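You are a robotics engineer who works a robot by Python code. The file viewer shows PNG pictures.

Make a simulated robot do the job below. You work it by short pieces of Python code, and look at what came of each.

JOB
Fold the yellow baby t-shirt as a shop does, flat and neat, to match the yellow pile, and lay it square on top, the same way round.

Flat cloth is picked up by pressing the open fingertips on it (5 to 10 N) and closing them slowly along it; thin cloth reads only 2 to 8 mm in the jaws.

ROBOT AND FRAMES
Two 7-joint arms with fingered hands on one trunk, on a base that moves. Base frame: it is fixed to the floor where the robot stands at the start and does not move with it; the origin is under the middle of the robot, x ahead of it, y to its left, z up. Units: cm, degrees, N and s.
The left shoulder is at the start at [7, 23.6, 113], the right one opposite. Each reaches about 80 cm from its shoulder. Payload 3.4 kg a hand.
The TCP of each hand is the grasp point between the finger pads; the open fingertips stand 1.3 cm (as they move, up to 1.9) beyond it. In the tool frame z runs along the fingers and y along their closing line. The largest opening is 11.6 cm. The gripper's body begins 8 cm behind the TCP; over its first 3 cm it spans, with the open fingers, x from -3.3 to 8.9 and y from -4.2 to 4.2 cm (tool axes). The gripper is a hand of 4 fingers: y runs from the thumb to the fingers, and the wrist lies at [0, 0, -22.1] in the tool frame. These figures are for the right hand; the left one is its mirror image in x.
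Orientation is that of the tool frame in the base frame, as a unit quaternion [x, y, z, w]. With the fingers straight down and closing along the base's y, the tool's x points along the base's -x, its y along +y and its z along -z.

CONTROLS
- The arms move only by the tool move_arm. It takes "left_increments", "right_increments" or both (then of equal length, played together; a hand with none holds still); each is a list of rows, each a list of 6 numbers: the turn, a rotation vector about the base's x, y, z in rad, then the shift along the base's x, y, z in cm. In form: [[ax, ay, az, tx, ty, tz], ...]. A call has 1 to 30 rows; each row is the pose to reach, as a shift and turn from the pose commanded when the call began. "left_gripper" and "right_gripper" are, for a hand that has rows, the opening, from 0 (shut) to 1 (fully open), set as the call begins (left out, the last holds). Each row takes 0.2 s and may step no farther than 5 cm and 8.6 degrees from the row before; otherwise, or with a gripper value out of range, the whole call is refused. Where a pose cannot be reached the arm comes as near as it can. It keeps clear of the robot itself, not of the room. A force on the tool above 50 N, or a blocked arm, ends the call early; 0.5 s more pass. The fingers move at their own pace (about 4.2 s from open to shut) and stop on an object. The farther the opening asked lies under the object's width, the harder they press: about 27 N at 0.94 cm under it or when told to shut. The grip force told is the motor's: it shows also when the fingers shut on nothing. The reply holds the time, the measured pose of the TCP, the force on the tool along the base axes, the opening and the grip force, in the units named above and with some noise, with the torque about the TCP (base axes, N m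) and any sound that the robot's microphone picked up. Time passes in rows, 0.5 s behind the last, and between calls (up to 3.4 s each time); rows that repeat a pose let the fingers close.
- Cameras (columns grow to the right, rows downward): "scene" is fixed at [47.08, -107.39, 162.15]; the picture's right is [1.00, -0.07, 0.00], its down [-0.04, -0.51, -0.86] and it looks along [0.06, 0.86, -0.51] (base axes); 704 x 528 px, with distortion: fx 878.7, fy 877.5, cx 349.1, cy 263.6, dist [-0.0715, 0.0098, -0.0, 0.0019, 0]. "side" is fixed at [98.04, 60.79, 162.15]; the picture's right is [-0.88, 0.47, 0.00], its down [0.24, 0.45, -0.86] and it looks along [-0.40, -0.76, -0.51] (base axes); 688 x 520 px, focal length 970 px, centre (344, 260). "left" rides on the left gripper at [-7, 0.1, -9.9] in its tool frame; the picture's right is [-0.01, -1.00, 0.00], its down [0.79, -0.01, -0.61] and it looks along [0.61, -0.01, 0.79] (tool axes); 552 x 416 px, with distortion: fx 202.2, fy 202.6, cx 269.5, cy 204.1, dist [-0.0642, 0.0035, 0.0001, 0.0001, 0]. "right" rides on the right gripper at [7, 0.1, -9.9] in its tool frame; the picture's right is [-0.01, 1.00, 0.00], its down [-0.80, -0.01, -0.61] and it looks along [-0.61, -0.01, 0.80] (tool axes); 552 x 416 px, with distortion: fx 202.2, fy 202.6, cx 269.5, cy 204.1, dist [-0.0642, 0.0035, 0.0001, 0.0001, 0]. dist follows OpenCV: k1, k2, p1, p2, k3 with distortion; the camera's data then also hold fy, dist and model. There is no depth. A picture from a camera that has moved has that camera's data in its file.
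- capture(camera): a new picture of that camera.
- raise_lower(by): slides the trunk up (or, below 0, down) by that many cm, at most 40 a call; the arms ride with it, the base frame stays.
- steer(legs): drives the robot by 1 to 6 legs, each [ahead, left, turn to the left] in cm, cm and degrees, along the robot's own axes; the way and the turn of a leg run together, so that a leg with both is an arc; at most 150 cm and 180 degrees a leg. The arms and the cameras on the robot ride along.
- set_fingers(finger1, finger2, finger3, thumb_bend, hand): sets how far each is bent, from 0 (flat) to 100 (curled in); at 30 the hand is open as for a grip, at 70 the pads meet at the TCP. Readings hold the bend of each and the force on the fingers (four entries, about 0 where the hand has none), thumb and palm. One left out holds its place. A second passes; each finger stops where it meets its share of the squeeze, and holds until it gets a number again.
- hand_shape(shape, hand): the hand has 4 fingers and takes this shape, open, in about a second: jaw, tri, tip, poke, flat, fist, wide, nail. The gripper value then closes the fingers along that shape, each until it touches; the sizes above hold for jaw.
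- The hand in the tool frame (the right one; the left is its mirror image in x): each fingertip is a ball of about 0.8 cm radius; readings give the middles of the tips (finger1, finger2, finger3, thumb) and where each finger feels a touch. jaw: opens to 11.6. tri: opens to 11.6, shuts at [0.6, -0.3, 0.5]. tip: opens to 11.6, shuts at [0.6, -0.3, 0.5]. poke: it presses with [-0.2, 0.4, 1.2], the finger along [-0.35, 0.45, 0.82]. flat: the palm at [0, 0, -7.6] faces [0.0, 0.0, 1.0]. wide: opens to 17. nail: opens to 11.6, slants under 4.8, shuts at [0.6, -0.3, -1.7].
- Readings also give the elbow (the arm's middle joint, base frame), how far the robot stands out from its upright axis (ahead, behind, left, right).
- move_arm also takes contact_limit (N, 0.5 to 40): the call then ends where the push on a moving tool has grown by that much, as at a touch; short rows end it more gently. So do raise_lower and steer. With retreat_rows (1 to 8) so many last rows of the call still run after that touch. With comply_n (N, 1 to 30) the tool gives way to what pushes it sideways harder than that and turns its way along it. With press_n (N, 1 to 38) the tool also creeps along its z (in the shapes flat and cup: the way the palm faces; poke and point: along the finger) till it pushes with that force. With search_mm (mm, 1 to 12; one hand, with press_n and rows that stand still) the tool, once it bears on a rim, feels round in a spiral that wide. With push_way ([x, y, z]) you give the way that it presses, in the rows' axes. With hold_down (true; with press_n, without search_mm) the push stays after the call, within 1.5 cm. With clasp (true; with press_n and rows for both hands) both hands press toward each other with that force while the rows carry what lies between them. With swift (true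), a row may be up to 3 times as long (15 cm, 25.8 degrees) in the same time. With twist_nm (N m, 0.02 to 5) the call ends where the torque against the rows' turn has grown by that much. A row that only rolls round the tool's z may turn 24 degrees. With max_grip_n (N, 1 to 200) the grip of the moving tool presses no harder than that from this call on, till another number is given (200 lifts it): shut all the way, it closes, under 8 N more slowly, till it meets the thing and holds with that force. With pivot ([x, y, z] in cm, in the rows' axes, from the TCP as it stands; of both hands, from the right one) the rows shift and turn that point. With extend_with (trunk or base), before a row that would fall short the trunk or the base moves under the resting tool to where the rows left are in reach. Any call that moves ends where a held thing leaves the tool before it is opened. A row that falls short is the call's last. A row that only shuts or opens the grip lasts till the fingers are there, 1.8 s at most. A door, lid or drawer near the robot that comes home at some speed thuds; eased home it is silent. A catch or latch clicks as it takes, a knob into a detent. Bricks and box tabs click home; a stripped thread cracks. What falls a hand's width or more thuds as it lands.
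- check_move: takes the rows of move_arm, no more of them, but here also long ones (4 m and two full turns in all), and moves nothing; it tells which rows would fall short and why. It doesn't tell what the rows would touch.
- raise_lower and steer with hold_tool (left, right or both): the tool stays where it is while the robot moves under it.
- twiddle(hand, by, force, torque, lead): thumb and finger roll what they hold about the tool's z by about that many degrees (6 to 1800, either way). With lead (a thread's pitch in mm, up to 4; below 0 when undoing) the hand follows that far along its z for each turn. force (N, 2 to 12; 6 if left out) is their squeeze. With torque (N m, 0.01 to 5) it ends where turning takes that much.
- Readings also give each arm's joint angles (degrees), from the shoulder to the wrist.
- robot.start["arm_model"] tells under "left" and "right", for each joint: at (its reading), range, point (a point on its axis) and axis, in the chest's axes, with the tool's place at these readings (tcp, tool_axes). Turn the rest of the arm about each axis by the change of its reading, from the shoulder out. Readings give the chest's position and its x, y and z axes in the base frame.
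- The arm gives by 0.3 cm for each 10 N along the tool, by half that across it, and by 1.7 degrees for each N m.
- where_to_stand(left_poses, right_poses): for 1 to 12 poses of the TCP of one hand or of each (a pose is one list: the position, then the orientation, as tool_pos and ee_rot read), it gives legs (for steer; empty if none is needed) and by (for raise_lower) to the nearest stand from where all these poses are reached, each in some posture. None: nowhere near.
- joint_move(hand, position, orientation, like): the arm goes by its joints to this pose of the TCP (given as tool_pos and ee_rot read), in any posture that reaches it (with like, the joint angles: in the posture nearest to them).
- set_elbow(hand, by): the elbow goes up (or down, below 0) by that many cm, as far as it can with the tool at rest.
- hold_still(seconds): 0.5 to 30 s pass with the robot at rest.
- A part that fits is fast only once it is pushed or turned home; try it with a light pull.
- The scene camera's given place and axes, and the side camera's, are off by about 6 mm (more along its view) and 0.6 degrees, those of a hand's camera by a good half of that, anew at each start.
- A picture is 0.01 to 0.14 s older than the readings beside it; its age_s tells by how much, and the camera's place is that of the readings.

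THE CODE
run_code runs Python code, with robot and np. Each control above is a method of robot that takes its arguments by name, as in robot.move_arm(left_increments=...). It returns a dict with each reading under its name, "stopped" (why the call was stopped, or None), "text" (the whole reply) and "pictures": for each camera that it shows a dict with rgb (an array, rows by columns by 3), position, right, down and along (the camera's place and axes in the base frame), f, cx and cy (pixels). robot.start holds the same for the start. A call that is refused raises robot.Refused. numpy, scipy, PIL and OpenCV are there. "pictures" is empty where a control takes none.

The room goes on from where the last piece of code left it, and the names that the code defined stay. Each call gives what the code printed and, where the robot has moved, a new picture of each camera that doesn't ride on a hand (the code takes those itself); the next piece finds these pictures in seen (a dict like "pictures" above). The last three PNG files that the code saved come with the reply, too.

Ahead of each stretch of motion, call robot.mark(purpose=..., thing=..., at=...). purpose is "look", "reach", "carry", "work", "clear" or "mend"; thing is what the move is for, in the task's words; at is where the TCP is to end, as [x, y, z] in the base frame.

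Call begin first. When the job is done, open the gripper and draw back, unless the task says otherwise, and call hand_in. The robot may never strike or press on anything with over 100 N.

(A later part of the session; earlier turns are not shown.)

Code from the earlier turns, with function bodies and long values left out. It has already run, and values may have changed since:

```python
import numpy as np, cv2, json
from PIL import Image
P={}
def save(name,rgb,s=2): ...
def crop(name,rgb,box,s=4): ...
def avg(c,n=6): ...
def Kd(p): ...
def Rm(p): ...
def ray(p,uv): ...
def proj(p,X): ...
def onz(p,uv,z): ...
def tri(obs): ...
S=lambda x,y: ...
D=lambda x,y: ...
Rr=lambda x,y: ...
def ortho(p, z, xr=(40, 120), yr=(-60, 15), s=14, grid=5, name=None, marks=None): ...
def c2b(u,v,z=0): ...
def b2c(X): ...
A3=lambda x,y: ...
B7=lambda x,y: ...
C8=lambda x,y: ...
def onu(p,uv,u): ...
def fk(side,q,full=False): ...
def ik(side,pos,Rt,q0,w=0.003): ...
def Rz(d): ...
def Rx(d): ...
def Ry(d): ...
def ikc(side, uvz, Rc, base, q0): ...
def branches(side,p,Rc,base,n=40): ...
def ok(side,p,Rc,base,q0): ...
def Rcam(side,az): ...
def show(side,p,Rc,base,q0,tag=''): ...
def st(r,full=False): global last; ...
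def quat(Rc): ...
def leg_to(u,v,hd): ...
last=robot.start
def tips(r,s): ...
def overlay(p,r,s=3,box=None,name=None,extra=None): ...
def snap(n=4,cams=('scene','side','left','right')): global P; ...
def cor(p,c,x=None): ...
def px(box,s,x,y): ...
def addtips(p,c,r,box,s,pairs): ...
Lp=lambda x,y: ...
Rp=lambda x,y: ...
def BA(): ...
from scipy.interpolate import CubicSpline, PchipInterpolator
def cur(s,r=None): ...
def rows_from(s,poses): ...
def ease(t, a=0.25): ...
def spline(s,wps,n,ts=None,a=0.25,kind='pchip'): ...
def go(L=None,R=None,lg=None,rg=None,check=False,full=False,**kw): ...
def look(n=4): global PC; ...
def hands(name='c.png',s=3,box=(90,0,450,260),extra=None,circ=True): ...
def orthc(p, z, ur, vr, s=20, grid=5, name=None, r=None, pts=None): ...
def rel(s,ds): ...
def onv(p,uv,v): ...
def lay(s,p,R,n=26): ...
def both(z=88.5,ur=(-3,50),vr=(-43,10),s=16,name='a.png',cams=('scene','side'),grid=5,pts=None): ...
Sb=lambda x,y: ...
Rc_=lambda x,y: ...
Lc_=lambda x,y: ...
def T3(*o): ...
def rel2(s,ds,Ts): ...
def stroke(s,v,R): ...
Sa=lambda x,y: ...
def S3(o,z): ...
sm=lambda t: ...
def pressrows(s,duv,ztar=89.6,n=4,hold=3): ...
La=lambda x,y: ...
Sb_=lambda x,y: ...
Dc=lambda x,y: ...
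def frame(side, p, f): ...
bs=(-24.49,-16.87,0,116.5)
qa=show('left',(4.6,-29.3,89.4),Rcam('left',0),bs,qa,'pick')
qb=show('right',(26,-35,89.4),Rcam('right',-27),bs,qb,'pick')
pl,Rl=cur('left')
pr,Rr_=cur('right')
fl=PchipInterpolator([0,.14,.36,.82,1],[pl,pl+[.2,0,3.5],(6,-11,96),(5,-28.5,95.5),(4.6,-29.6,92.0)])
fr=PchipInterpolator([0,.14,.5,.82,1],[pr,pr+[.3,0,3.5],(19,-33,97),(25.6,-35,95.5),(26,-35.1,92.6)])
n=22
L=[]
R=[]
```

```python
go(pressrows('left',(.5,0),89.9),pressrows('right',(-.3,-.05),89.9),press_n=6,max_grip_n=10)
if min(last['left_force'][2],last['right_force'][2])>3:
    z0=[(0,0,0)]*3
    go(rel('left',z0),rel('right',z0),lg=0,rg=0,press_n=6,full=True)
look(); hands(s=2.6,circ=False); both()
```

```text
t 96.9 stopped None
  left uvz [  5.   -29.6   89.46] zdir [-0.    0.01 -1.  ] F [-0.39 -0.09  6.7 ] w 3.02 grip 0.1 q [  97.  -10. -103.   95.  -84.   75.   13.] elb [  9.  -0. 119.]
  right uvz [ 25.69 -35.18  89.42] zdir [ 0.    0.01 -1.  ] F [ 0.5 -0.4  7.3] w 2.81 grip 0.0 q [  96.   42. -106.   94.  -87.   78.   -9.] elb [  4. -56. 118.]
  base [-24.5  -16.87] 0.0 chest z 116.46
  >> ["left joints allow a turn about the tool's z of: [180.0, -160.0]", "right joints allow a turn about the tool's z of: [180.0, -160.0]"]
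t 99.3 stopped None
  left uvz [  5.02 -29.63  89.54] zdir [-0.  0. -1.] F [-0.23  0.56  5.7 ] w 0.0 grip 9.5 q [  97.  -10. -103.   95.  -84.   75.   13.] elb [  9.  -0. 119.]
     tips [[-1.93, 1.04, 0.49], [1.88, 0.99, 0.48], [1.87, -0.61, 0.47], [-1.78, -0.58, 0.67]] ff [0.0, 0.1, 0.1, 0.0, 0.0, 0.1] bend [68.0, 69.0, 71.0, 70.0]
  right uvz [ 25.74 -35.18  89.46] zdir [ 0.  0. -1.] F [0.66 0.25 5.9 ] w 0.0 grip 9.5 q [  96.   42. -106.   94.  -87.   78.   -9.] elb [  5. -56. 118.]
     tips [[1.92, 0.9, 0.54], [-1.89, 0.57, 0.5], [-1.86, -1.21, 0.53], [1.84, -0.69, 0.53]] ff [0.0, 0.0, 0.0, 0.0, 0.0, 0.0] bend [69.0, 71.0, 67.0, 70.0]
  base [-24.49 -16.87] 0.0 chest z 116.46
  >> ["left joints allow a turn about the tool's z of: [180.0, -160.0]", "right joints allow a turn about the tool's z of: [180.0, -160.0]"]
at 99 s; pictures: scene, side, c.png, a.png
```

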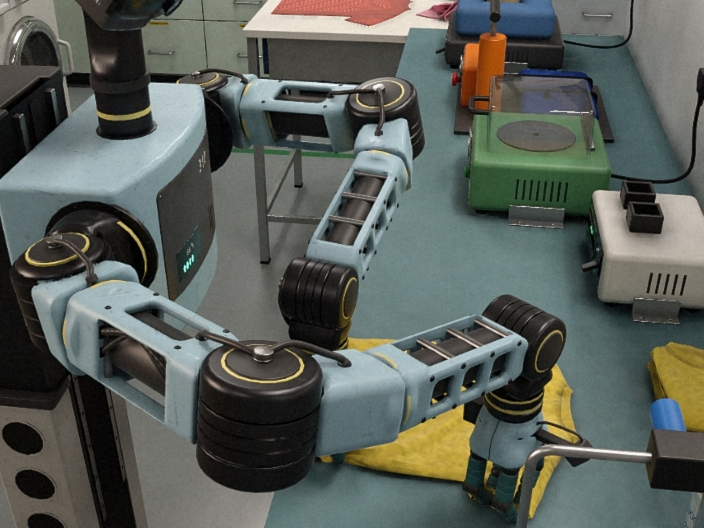

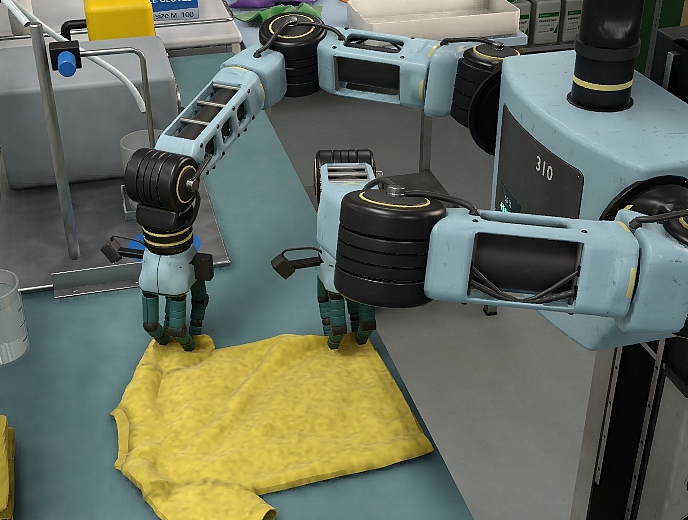

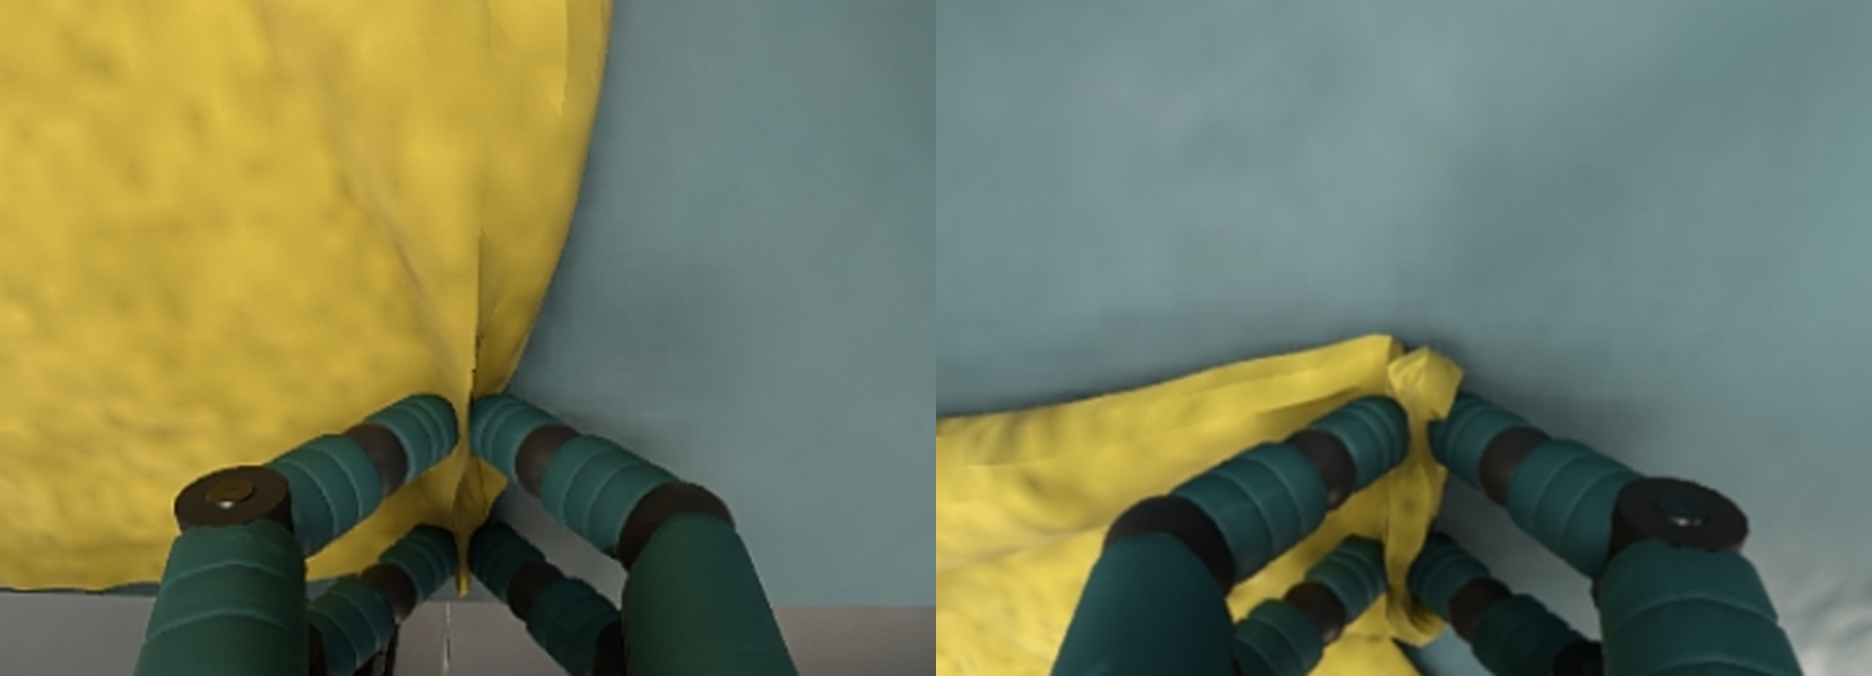

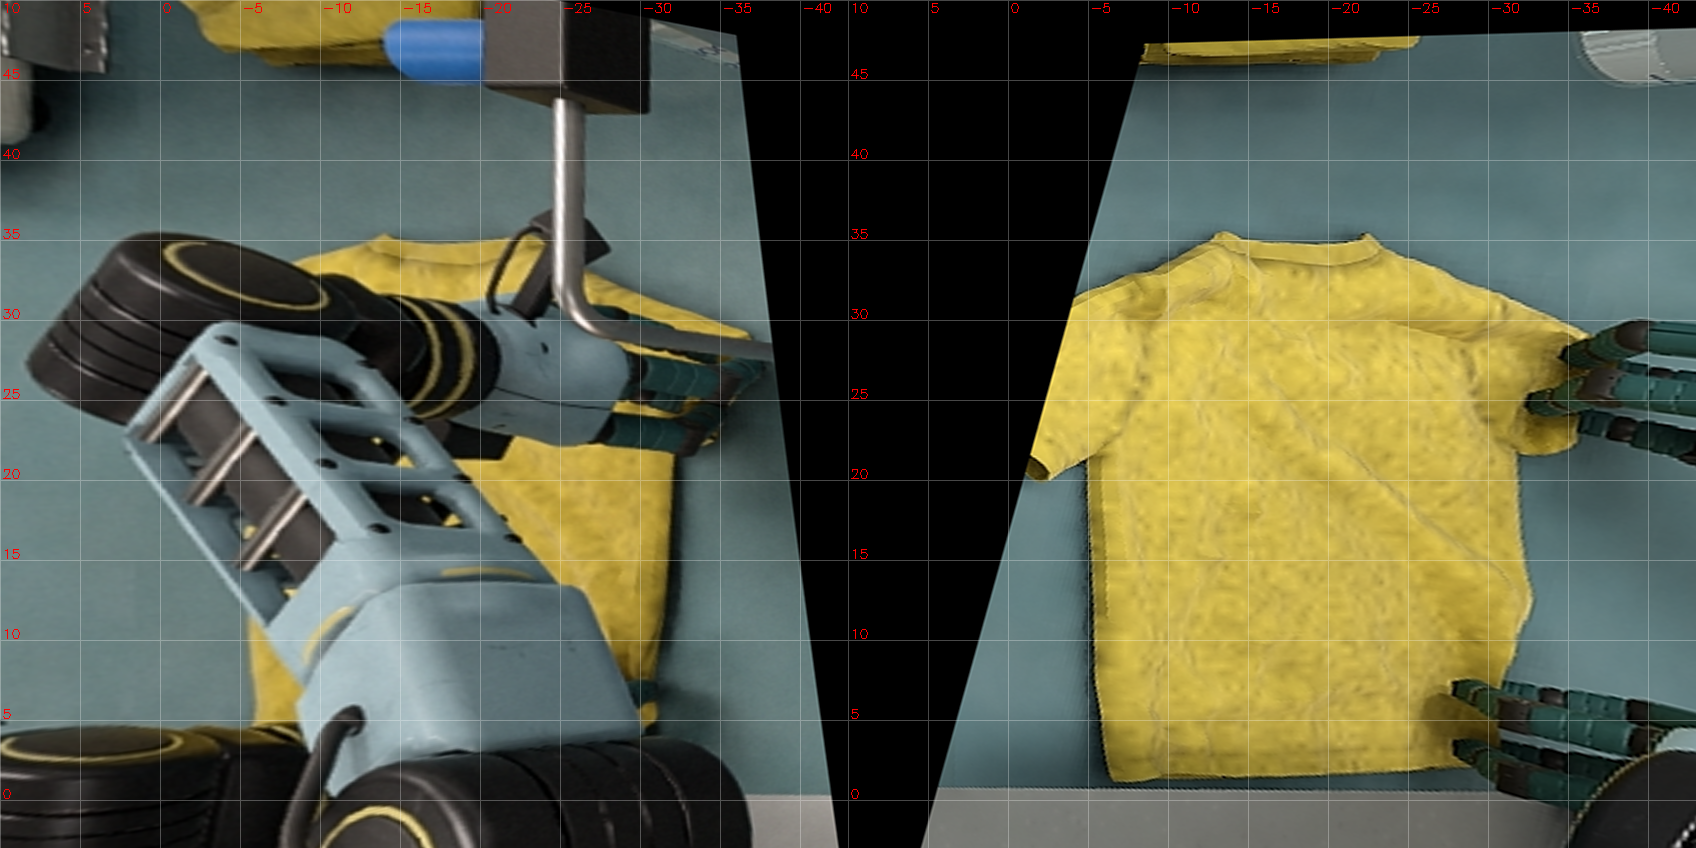

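```python
def arch(side,end,H,tilt,sgn,beta=0,n=18,yaw0=0):
    # sgn=+1: fold travels to +v ; beta: angle of the cuff
    p0,R0_=cur(side); end=np.array(end,float); out=[]
    for s in ease(np.arange(1,n+1)/n,.18):
        sv=max(0,(s-.02)/.98)
        p=p0+(end-p0)*sv; p[2]=p0[2]+(end[2]-p0[2])*s+H*np.sin(np.pi*s)**0.85
        th=np.pi*s;b=np.radians(beta)
        pd=np.array([np.cos(b),-sgn*np.sin(b)*np.cos(th),0.7*np.sin(b)*np.sin(th)])
        t=np.radians(tilt)*sm((s-.25)/.75)
        h=np.array([pd[1],-pd[0],0])*sgn;h/=np.linalg.norm(h)
        f=h*np.sin(t)+np.array([0,0,-np.cos(t)])
        out.append((p,frame(side,pd,f)))
    return out
L=arch('left',(4.85,-22.9,91.0),1.9,48,1,0,20);R=arch('right',(25.3,-17.4,90.8),6.6,43,1,30,20)
print(L[-1][1][:,2],R[-1][1][:,2]);print(np.array([r[0] for r in R])[::2])
r=go(L,R,check=True)
if 'every row is in reach' in r['text']:
    robot.mark(purpose='work',thing='fold the right side of the t-shirt over its back',at=c2b(*R[-1][0]).tolist())
    go(L,R)
    look(); hands(s=1.7,box=(0,0,552,416),circ=False); both(z=89.2)
```

```text
[ 0.   -0.74 -0.67] [ 0.34 -0.59 -0.73]
[[ 25.74 -35.18  89.77]
 [ 25.71 -34.16  91.5 ]
 [ 25.66 -32.01  93.85]
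 [ 25.6  -29.79  95.57]
 [ 25.55 -27.58  96.55]
 [ 25.49 -25.37  96.71]
 [ 25.44 -23.15  96.06]
 [ 25.39 -20.94  94.66]
 [ 25.33 -18.78  92.64]
 [ 25.3  -17.55  91.09]]
every row is in reach
left fingertips at the last pose, as now bent (base frame): [[53.3, -23.5, 89.8], [49.6, -22.7, 89.8], [49.4, -23.8, 91.0], [53.0, -24.6, 90.9]]
right fingertips at the last pose, as now bent (base frame): [[74.6, -22.9, 90.7], [70.8, -23.7, 90.6], [70.5, -22.5, 89.4], [74.2, -21.7, 89.7]]
t 104.8 stopped None
  left uvz [  4.96 -22.93  90.88] zdir [ 0.   -0.75 -0.67] F [0.44 0.3  1.6 ] w 0.0 grip 9.4 q [  84.   42. -108.  134. -116.   30.   10.] elb [  4.  23. 113.]
  right uvz [ 25.31 -17.38  90.56] zdir [ 0.34 -0.59 -0.73] F [ 0.85 -1.04  0.2 ] w 0.0 grip 9.7 q [  97.  -14. -117.   68. -101.  100.  -40.] elb [  8. -31. 118.]
  base [-24.49 -16.87] 0.0 chest z 116.27
  >> ["left joints allow a turn about the tool's z of: [240.0, -220.0]", "right joints allow a turn about the tool's z of: [220.0, -130.0]"]
at 105 s; pictures: scene, side, c.png, a.png
```

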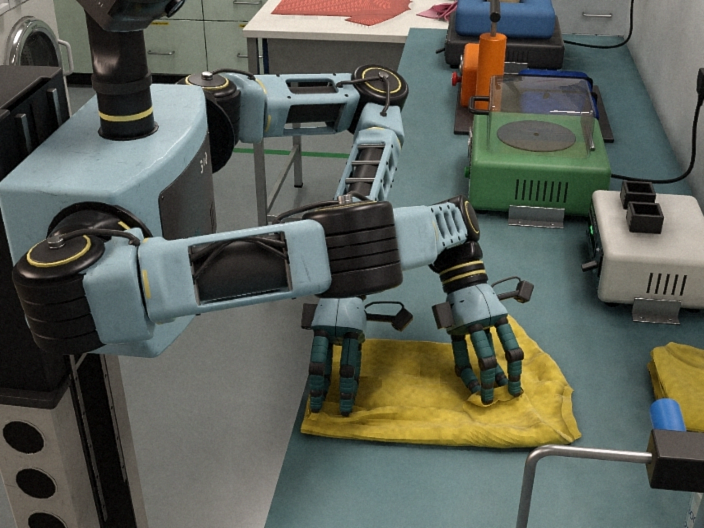

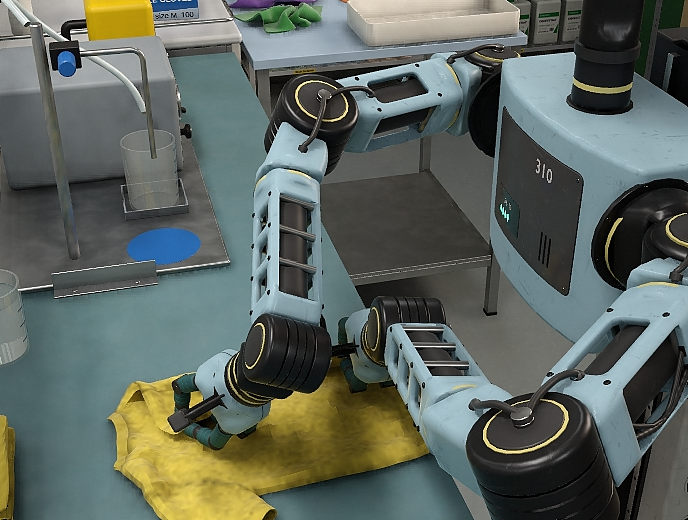

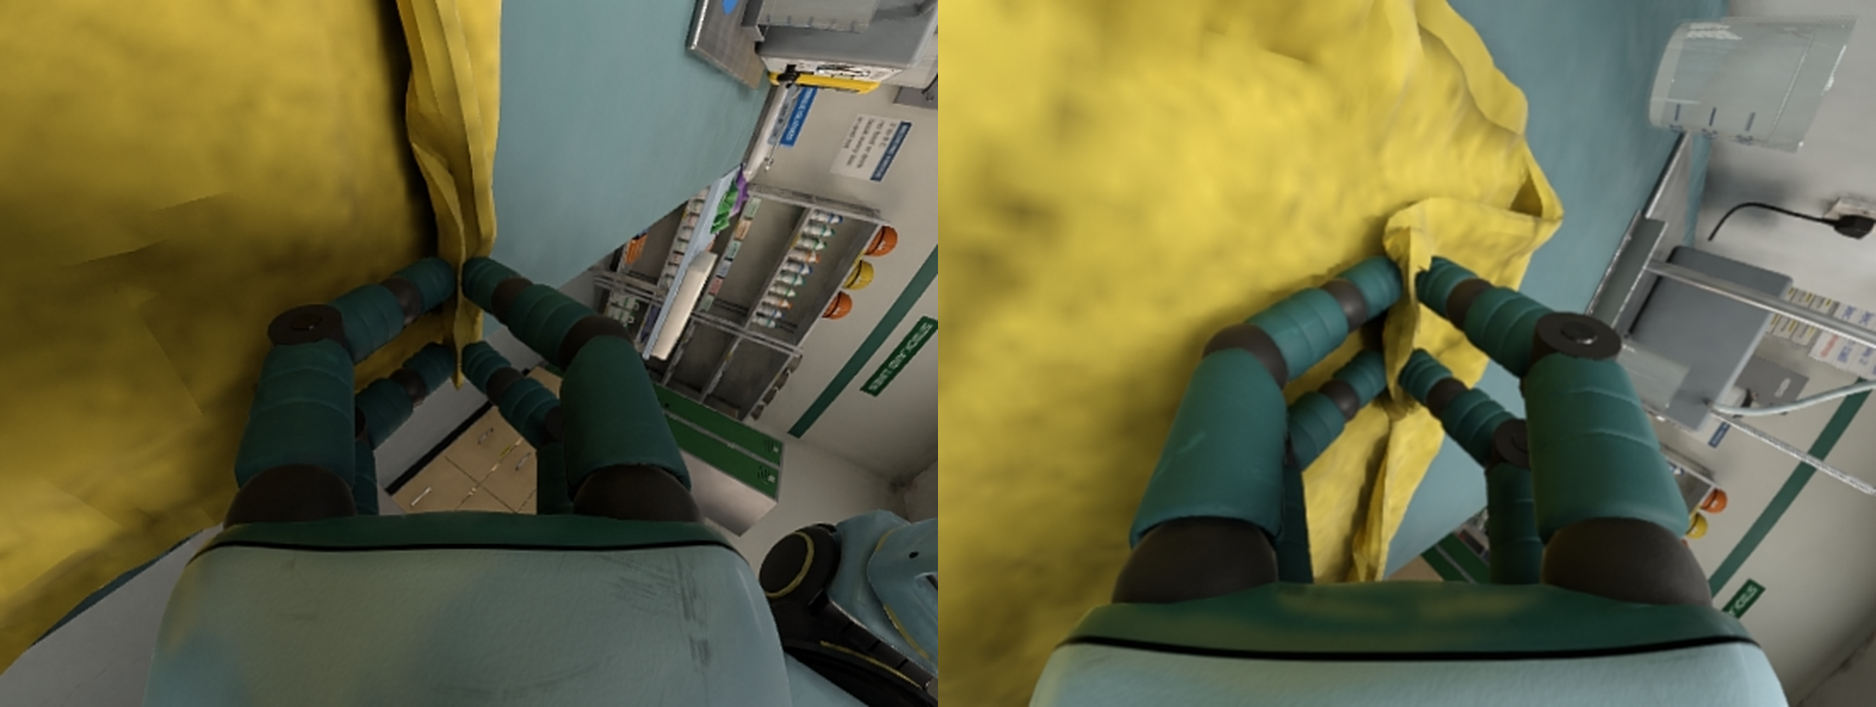

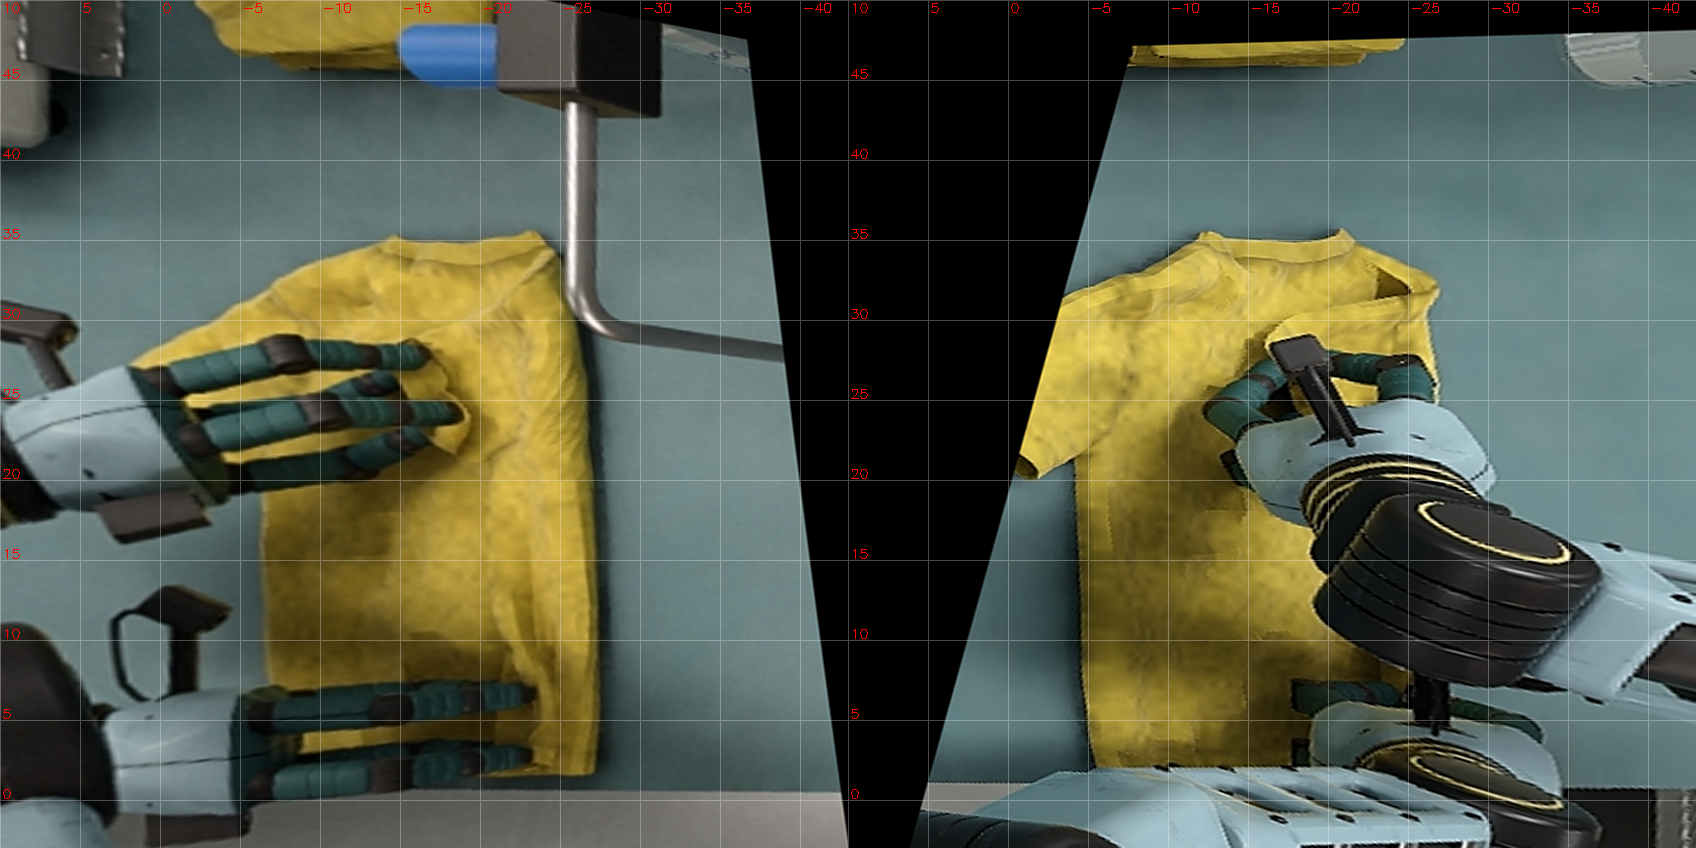

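```python
crop('a.png',P['scene']['rgb'],(290,350,600,460),5.5)
crop('b.png',P['side']['rgb'],(95,350,275,490),7)
Image.fromarray(np.hstack([np.array(Image.fromarray(P['left']['rgb'].astype(np.uint8)).crop((200,0,340,250)).resize((700,1250),Image.LANCZOS)),np.array(Image.fromarray(P['right']['rgb'].astype(np.uint8)).crop((200,0,390,250)).resize((950,1250),Image.LANCZOS))])).save('c.png')
```

```text
at 105 s; pictures: a.png, b.png, c.png
```

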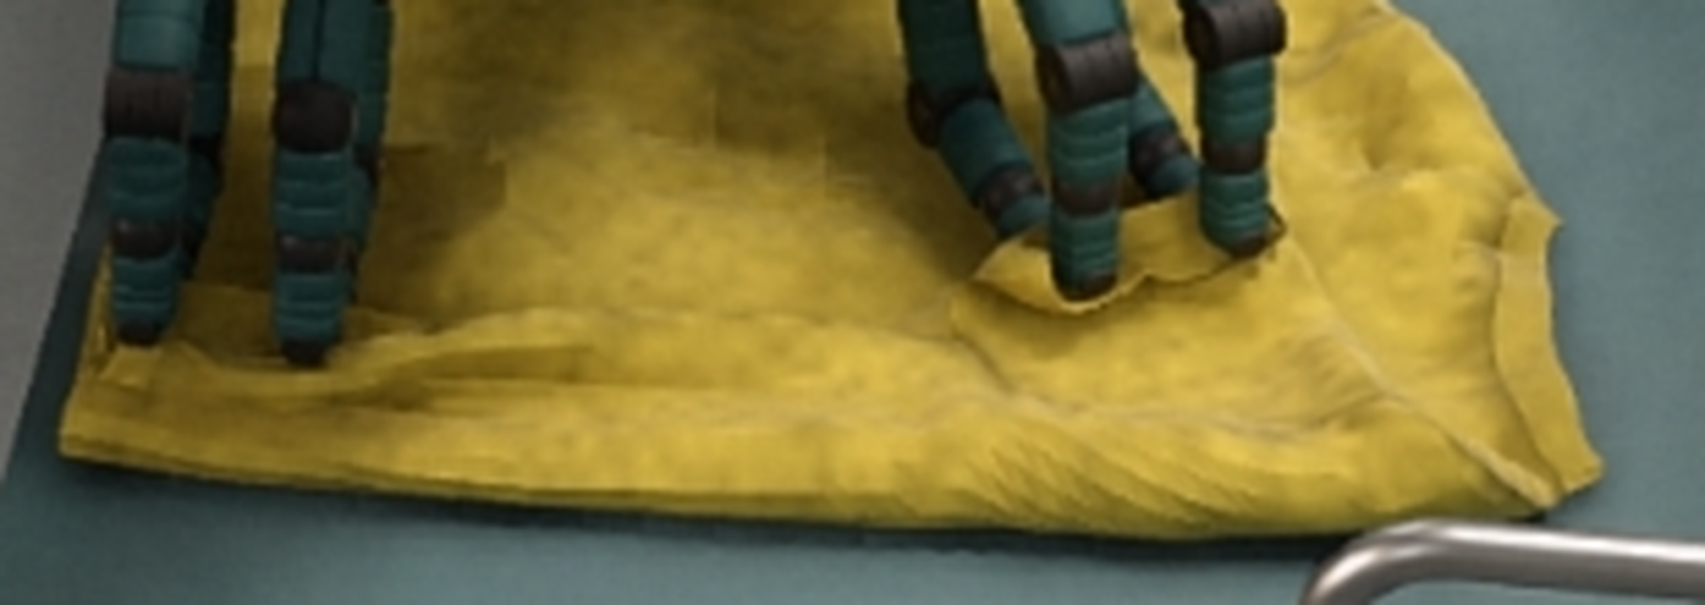

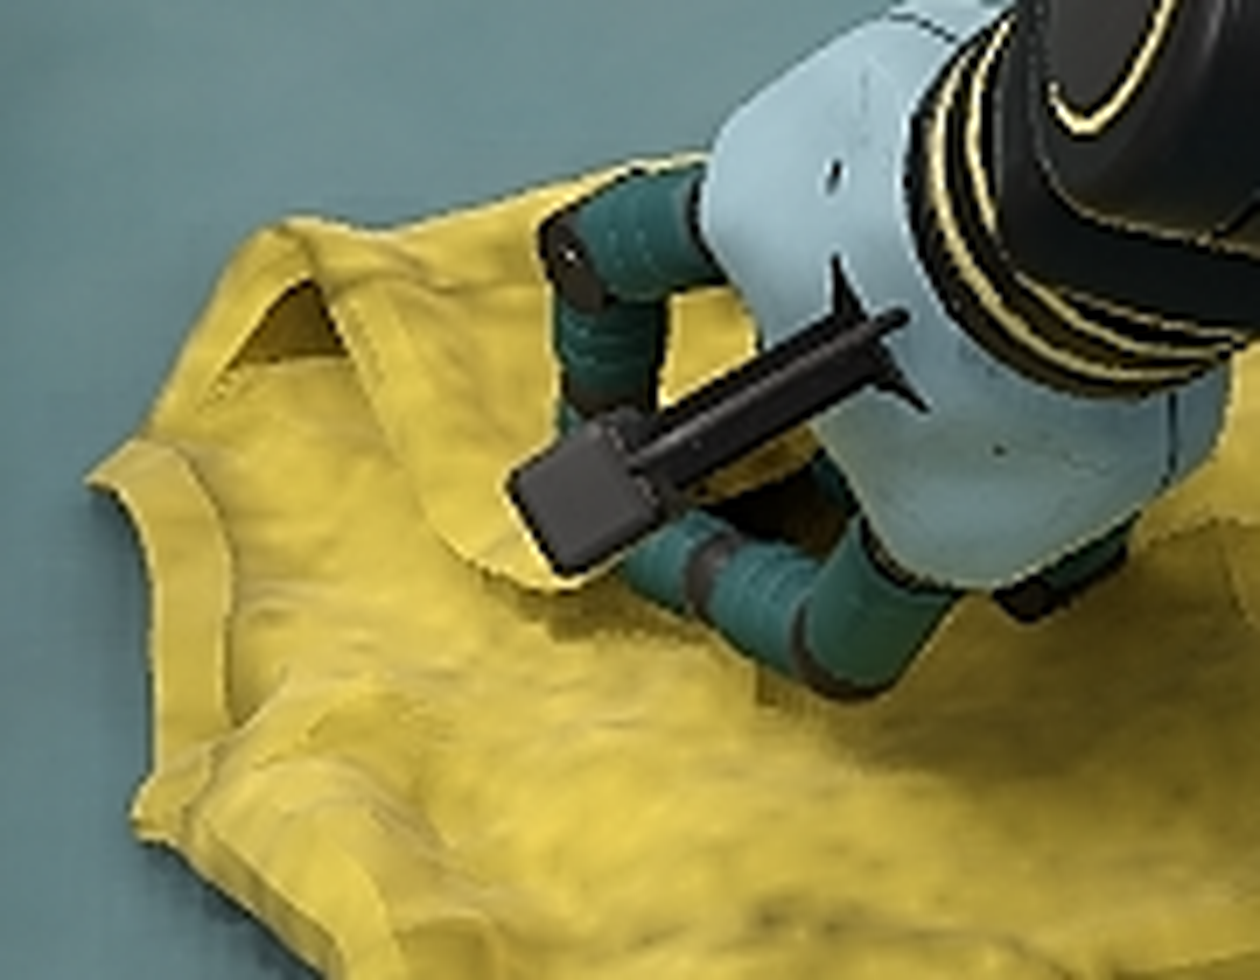

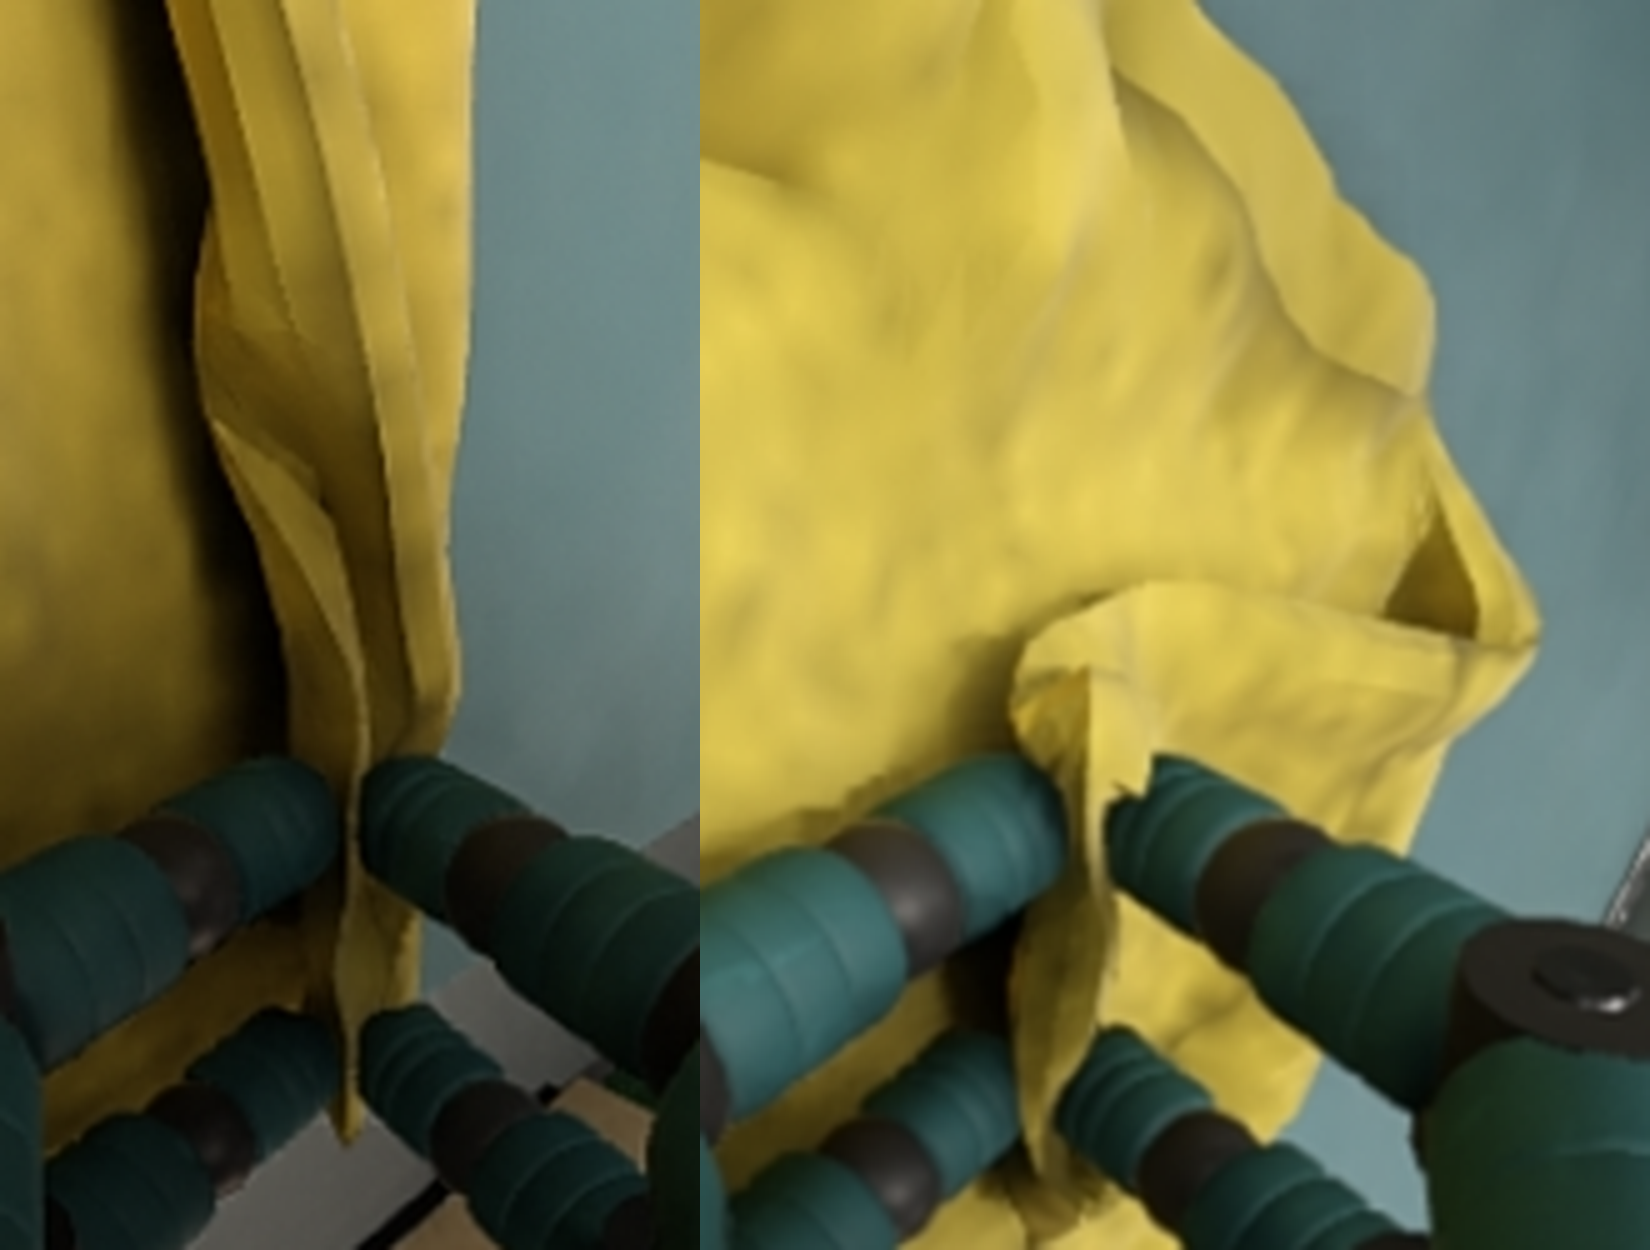

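```python
import inspect
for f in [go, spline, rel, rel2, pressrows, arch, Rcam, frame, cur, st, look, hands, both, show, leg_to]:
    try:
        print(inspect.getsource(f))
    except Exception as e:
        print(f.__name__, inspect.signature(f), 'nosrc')
look()
print(cur('left'), cur('right'))
both(89, (-4,44), (-36,10), 14, 5)
```

```text
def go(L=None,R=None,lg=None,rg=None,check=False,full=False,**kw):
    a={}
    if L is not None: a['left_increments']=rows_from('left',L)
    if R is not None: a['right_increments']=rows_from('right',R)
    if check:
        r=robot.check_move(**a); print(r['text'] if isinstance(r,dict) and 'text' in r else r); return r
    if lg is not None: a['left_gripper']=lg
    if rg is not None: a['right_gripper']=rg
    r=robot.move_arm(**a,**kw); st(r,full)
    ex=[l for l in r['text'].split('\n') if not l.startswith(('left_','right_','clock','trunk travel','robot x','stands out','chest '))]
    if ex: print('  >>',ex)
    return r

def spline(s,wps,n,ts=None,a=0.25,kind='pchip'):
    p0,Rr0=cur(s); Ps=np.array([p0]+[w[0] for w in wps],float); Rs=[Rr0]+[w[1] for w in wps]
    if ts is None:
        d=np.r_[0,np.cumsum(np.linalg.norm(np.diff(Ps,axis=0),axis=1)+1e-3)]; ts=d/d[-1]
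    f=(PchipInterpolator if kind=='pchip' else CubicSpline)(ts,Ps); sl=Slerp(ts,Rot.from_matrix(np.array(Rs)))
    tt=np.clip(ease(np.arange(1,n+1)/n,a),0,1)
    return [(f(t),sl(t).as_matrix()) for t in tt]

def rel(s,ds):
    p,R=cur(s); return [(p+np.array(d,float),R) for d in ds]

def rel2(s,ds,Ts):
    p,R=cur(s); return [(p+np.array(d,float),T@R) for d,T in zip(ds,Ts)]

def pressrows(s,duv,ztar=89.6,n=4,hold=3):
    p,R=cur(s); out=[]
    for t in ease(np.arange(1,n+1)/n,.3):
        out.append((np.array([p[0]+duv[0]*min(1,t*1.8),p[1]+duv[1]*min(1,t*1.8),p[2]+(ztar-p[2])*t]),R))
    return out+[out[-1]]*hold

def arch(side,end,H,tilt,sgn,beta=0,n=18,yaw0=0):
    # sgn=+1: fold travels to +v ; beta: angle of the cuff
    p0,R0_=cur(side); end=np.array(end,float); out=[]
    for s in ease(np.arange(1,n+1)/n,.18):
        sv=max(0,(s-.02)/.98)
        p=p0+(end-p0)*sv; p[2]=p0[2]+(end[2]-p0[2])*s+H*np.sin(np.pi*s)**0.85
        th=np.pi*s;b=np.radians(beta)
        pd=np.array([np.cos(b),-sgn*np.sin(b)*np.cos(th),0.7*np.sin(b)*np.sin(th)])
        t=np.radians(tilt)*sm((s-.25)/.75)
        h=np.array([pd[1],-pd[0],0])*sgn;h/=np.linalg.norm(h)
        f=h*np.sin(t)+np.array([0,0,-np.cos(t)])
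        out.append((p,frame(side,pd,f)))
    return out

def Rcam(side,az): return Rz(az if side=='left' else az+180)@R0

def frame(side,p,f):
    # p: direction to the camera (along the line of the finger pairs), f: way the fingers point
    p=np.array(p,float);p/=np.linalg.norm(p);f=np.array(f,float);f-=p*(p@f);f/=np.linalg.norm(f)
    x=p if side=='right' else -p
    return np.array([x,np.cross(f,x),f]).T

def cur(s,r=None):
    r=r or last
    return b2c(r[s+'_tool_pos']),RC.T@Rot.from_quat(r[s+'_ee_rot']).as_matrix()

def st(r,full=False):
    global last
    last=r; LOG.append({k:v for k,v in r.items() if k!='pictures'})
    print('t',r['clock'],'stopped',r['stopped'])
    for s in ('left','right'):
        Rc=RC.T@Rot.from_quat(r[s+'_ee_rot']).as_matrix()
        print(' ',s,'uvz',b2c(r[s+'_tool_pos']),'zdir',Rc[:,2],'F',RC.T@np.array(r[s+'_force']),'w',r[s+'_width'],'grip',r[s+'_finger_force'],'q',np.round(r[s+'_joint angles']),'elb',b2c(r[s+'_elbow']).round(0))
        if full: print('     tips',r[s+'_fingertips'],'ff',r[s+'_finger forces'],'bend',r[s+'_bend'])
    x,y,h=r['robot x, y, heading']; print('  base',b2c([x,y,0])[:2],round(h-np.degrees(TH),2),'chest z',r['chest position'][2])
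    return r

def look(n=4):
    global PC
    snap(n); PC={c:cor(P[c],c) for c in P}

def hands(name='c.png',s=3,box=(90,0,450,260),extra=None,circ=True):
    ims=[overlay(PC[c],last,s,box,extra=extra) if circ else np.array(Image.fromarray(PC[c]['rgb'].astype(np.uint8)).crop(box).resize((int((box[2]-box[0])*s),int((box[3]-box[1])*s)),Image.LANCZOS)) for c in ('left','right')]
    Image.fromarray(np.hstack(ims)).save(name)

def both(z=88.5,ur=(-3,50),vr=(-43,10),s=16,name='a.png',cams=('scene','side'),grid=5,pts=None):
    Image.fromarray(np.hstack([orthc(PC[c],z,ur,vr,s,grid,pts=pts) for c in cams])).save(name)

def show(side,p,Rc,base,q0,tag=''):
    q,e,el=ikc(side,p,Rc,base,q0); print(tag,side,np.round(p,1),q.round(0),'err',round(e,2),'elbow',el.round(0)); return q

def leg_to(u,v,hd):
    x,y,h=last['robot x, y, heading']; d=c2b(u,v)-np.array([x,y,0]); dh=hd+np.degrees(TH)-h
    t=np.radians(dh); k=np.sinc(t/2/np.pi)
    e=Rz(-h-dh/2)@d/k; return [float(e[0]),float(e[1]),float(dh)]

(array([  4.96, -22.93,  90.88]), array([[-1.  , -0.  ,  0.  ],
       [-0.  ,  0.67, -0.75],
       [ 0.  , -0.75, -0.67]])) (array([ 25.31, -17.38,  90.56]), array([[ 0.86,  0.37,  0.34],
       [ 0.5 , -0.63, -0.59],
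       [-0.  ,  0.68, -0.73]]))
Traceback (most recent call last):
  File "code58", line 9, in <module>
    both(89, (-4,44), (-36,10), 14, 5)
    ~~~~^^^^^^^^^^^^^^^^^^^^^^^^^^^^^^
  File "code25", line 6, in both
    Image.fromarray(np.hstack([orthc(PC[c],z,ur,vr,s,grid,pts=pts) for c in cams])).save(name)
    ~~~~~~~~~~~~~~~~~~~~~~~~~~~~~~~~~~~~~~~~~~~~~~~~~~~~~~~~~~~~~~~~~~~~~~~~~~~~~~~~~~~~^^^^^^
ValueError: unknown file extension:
at 105 s; pictures: none, as the robot has not moved
```

```python
both(89, (-4,44), (-36,10), 16, grid=5)
hands()
Image.fromarray(np.hstack([P['scene']['rgb'][:520],P['side']['rgb']]).astype(np.uint8)).save('b.png')
```

```text
at 105 s; pictures: a.png, b.png
```

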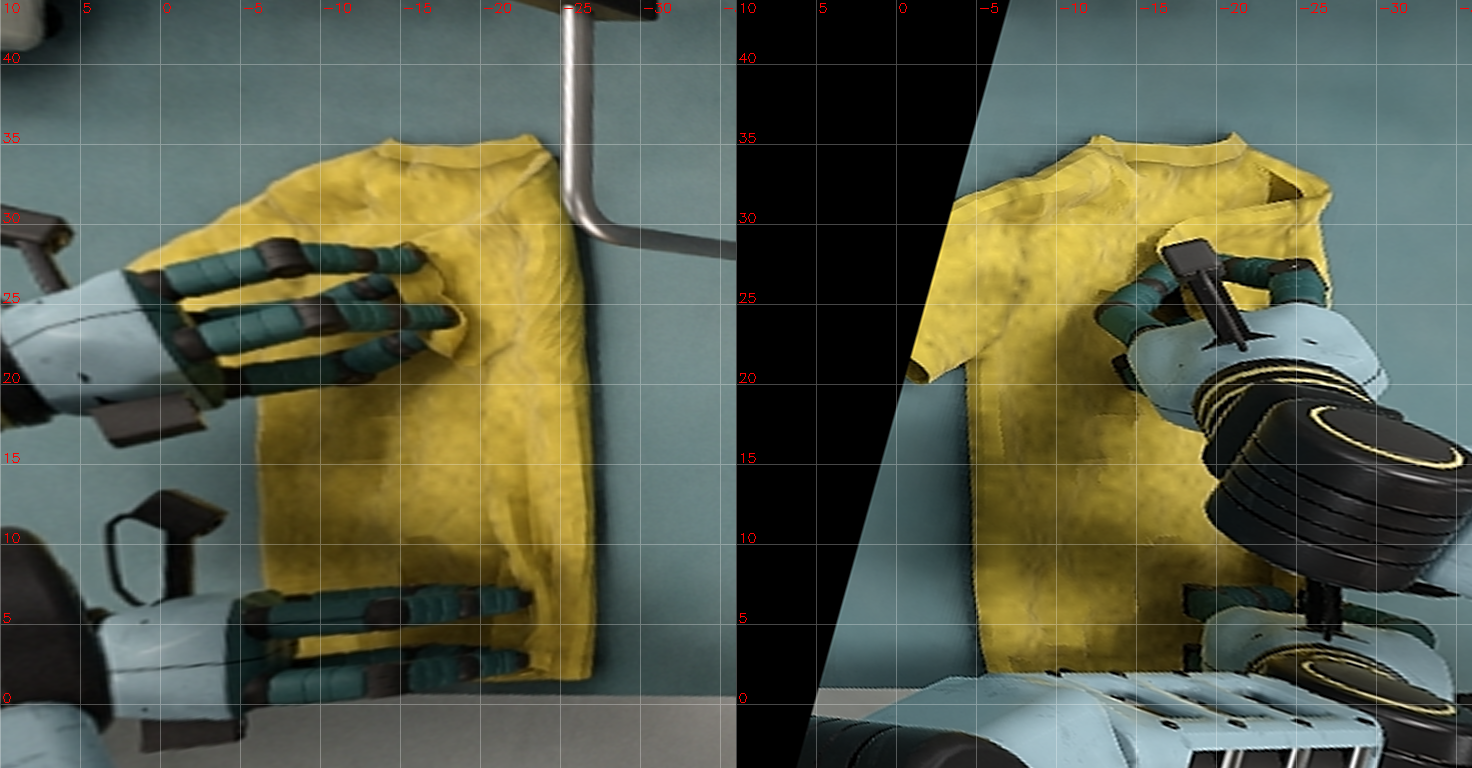

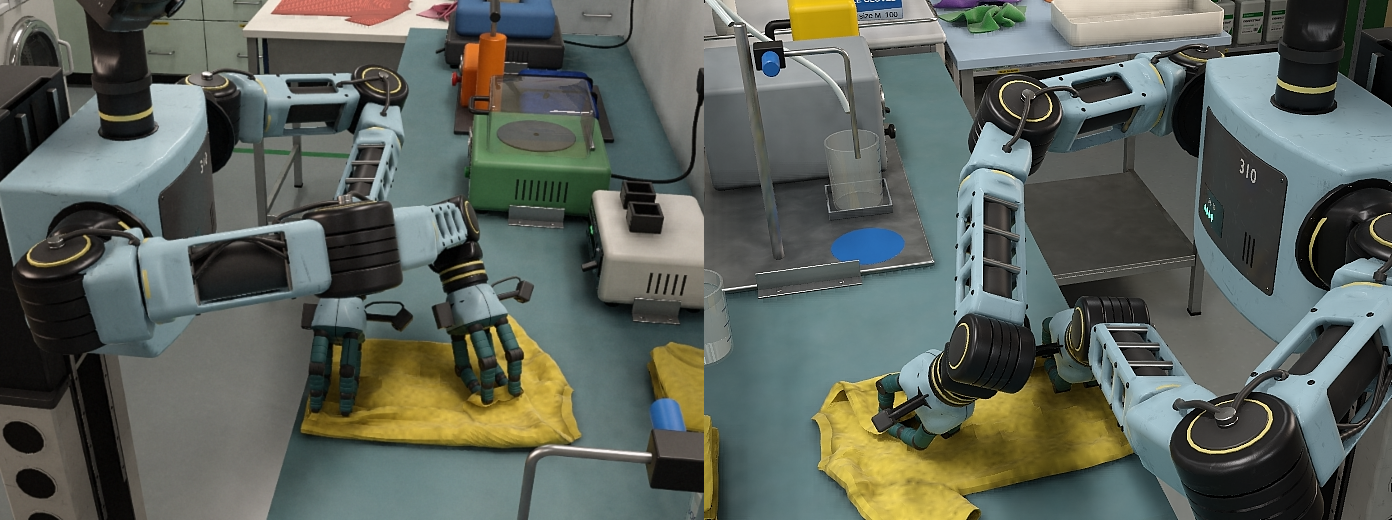

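```python
hands('d.png',s=2,box=(60,0,480,330))
crop('e.png',P['scene']['rgb'],(280,290,600,470),4)
```

```text
at 105 s; pictures: d.png, e.png
```

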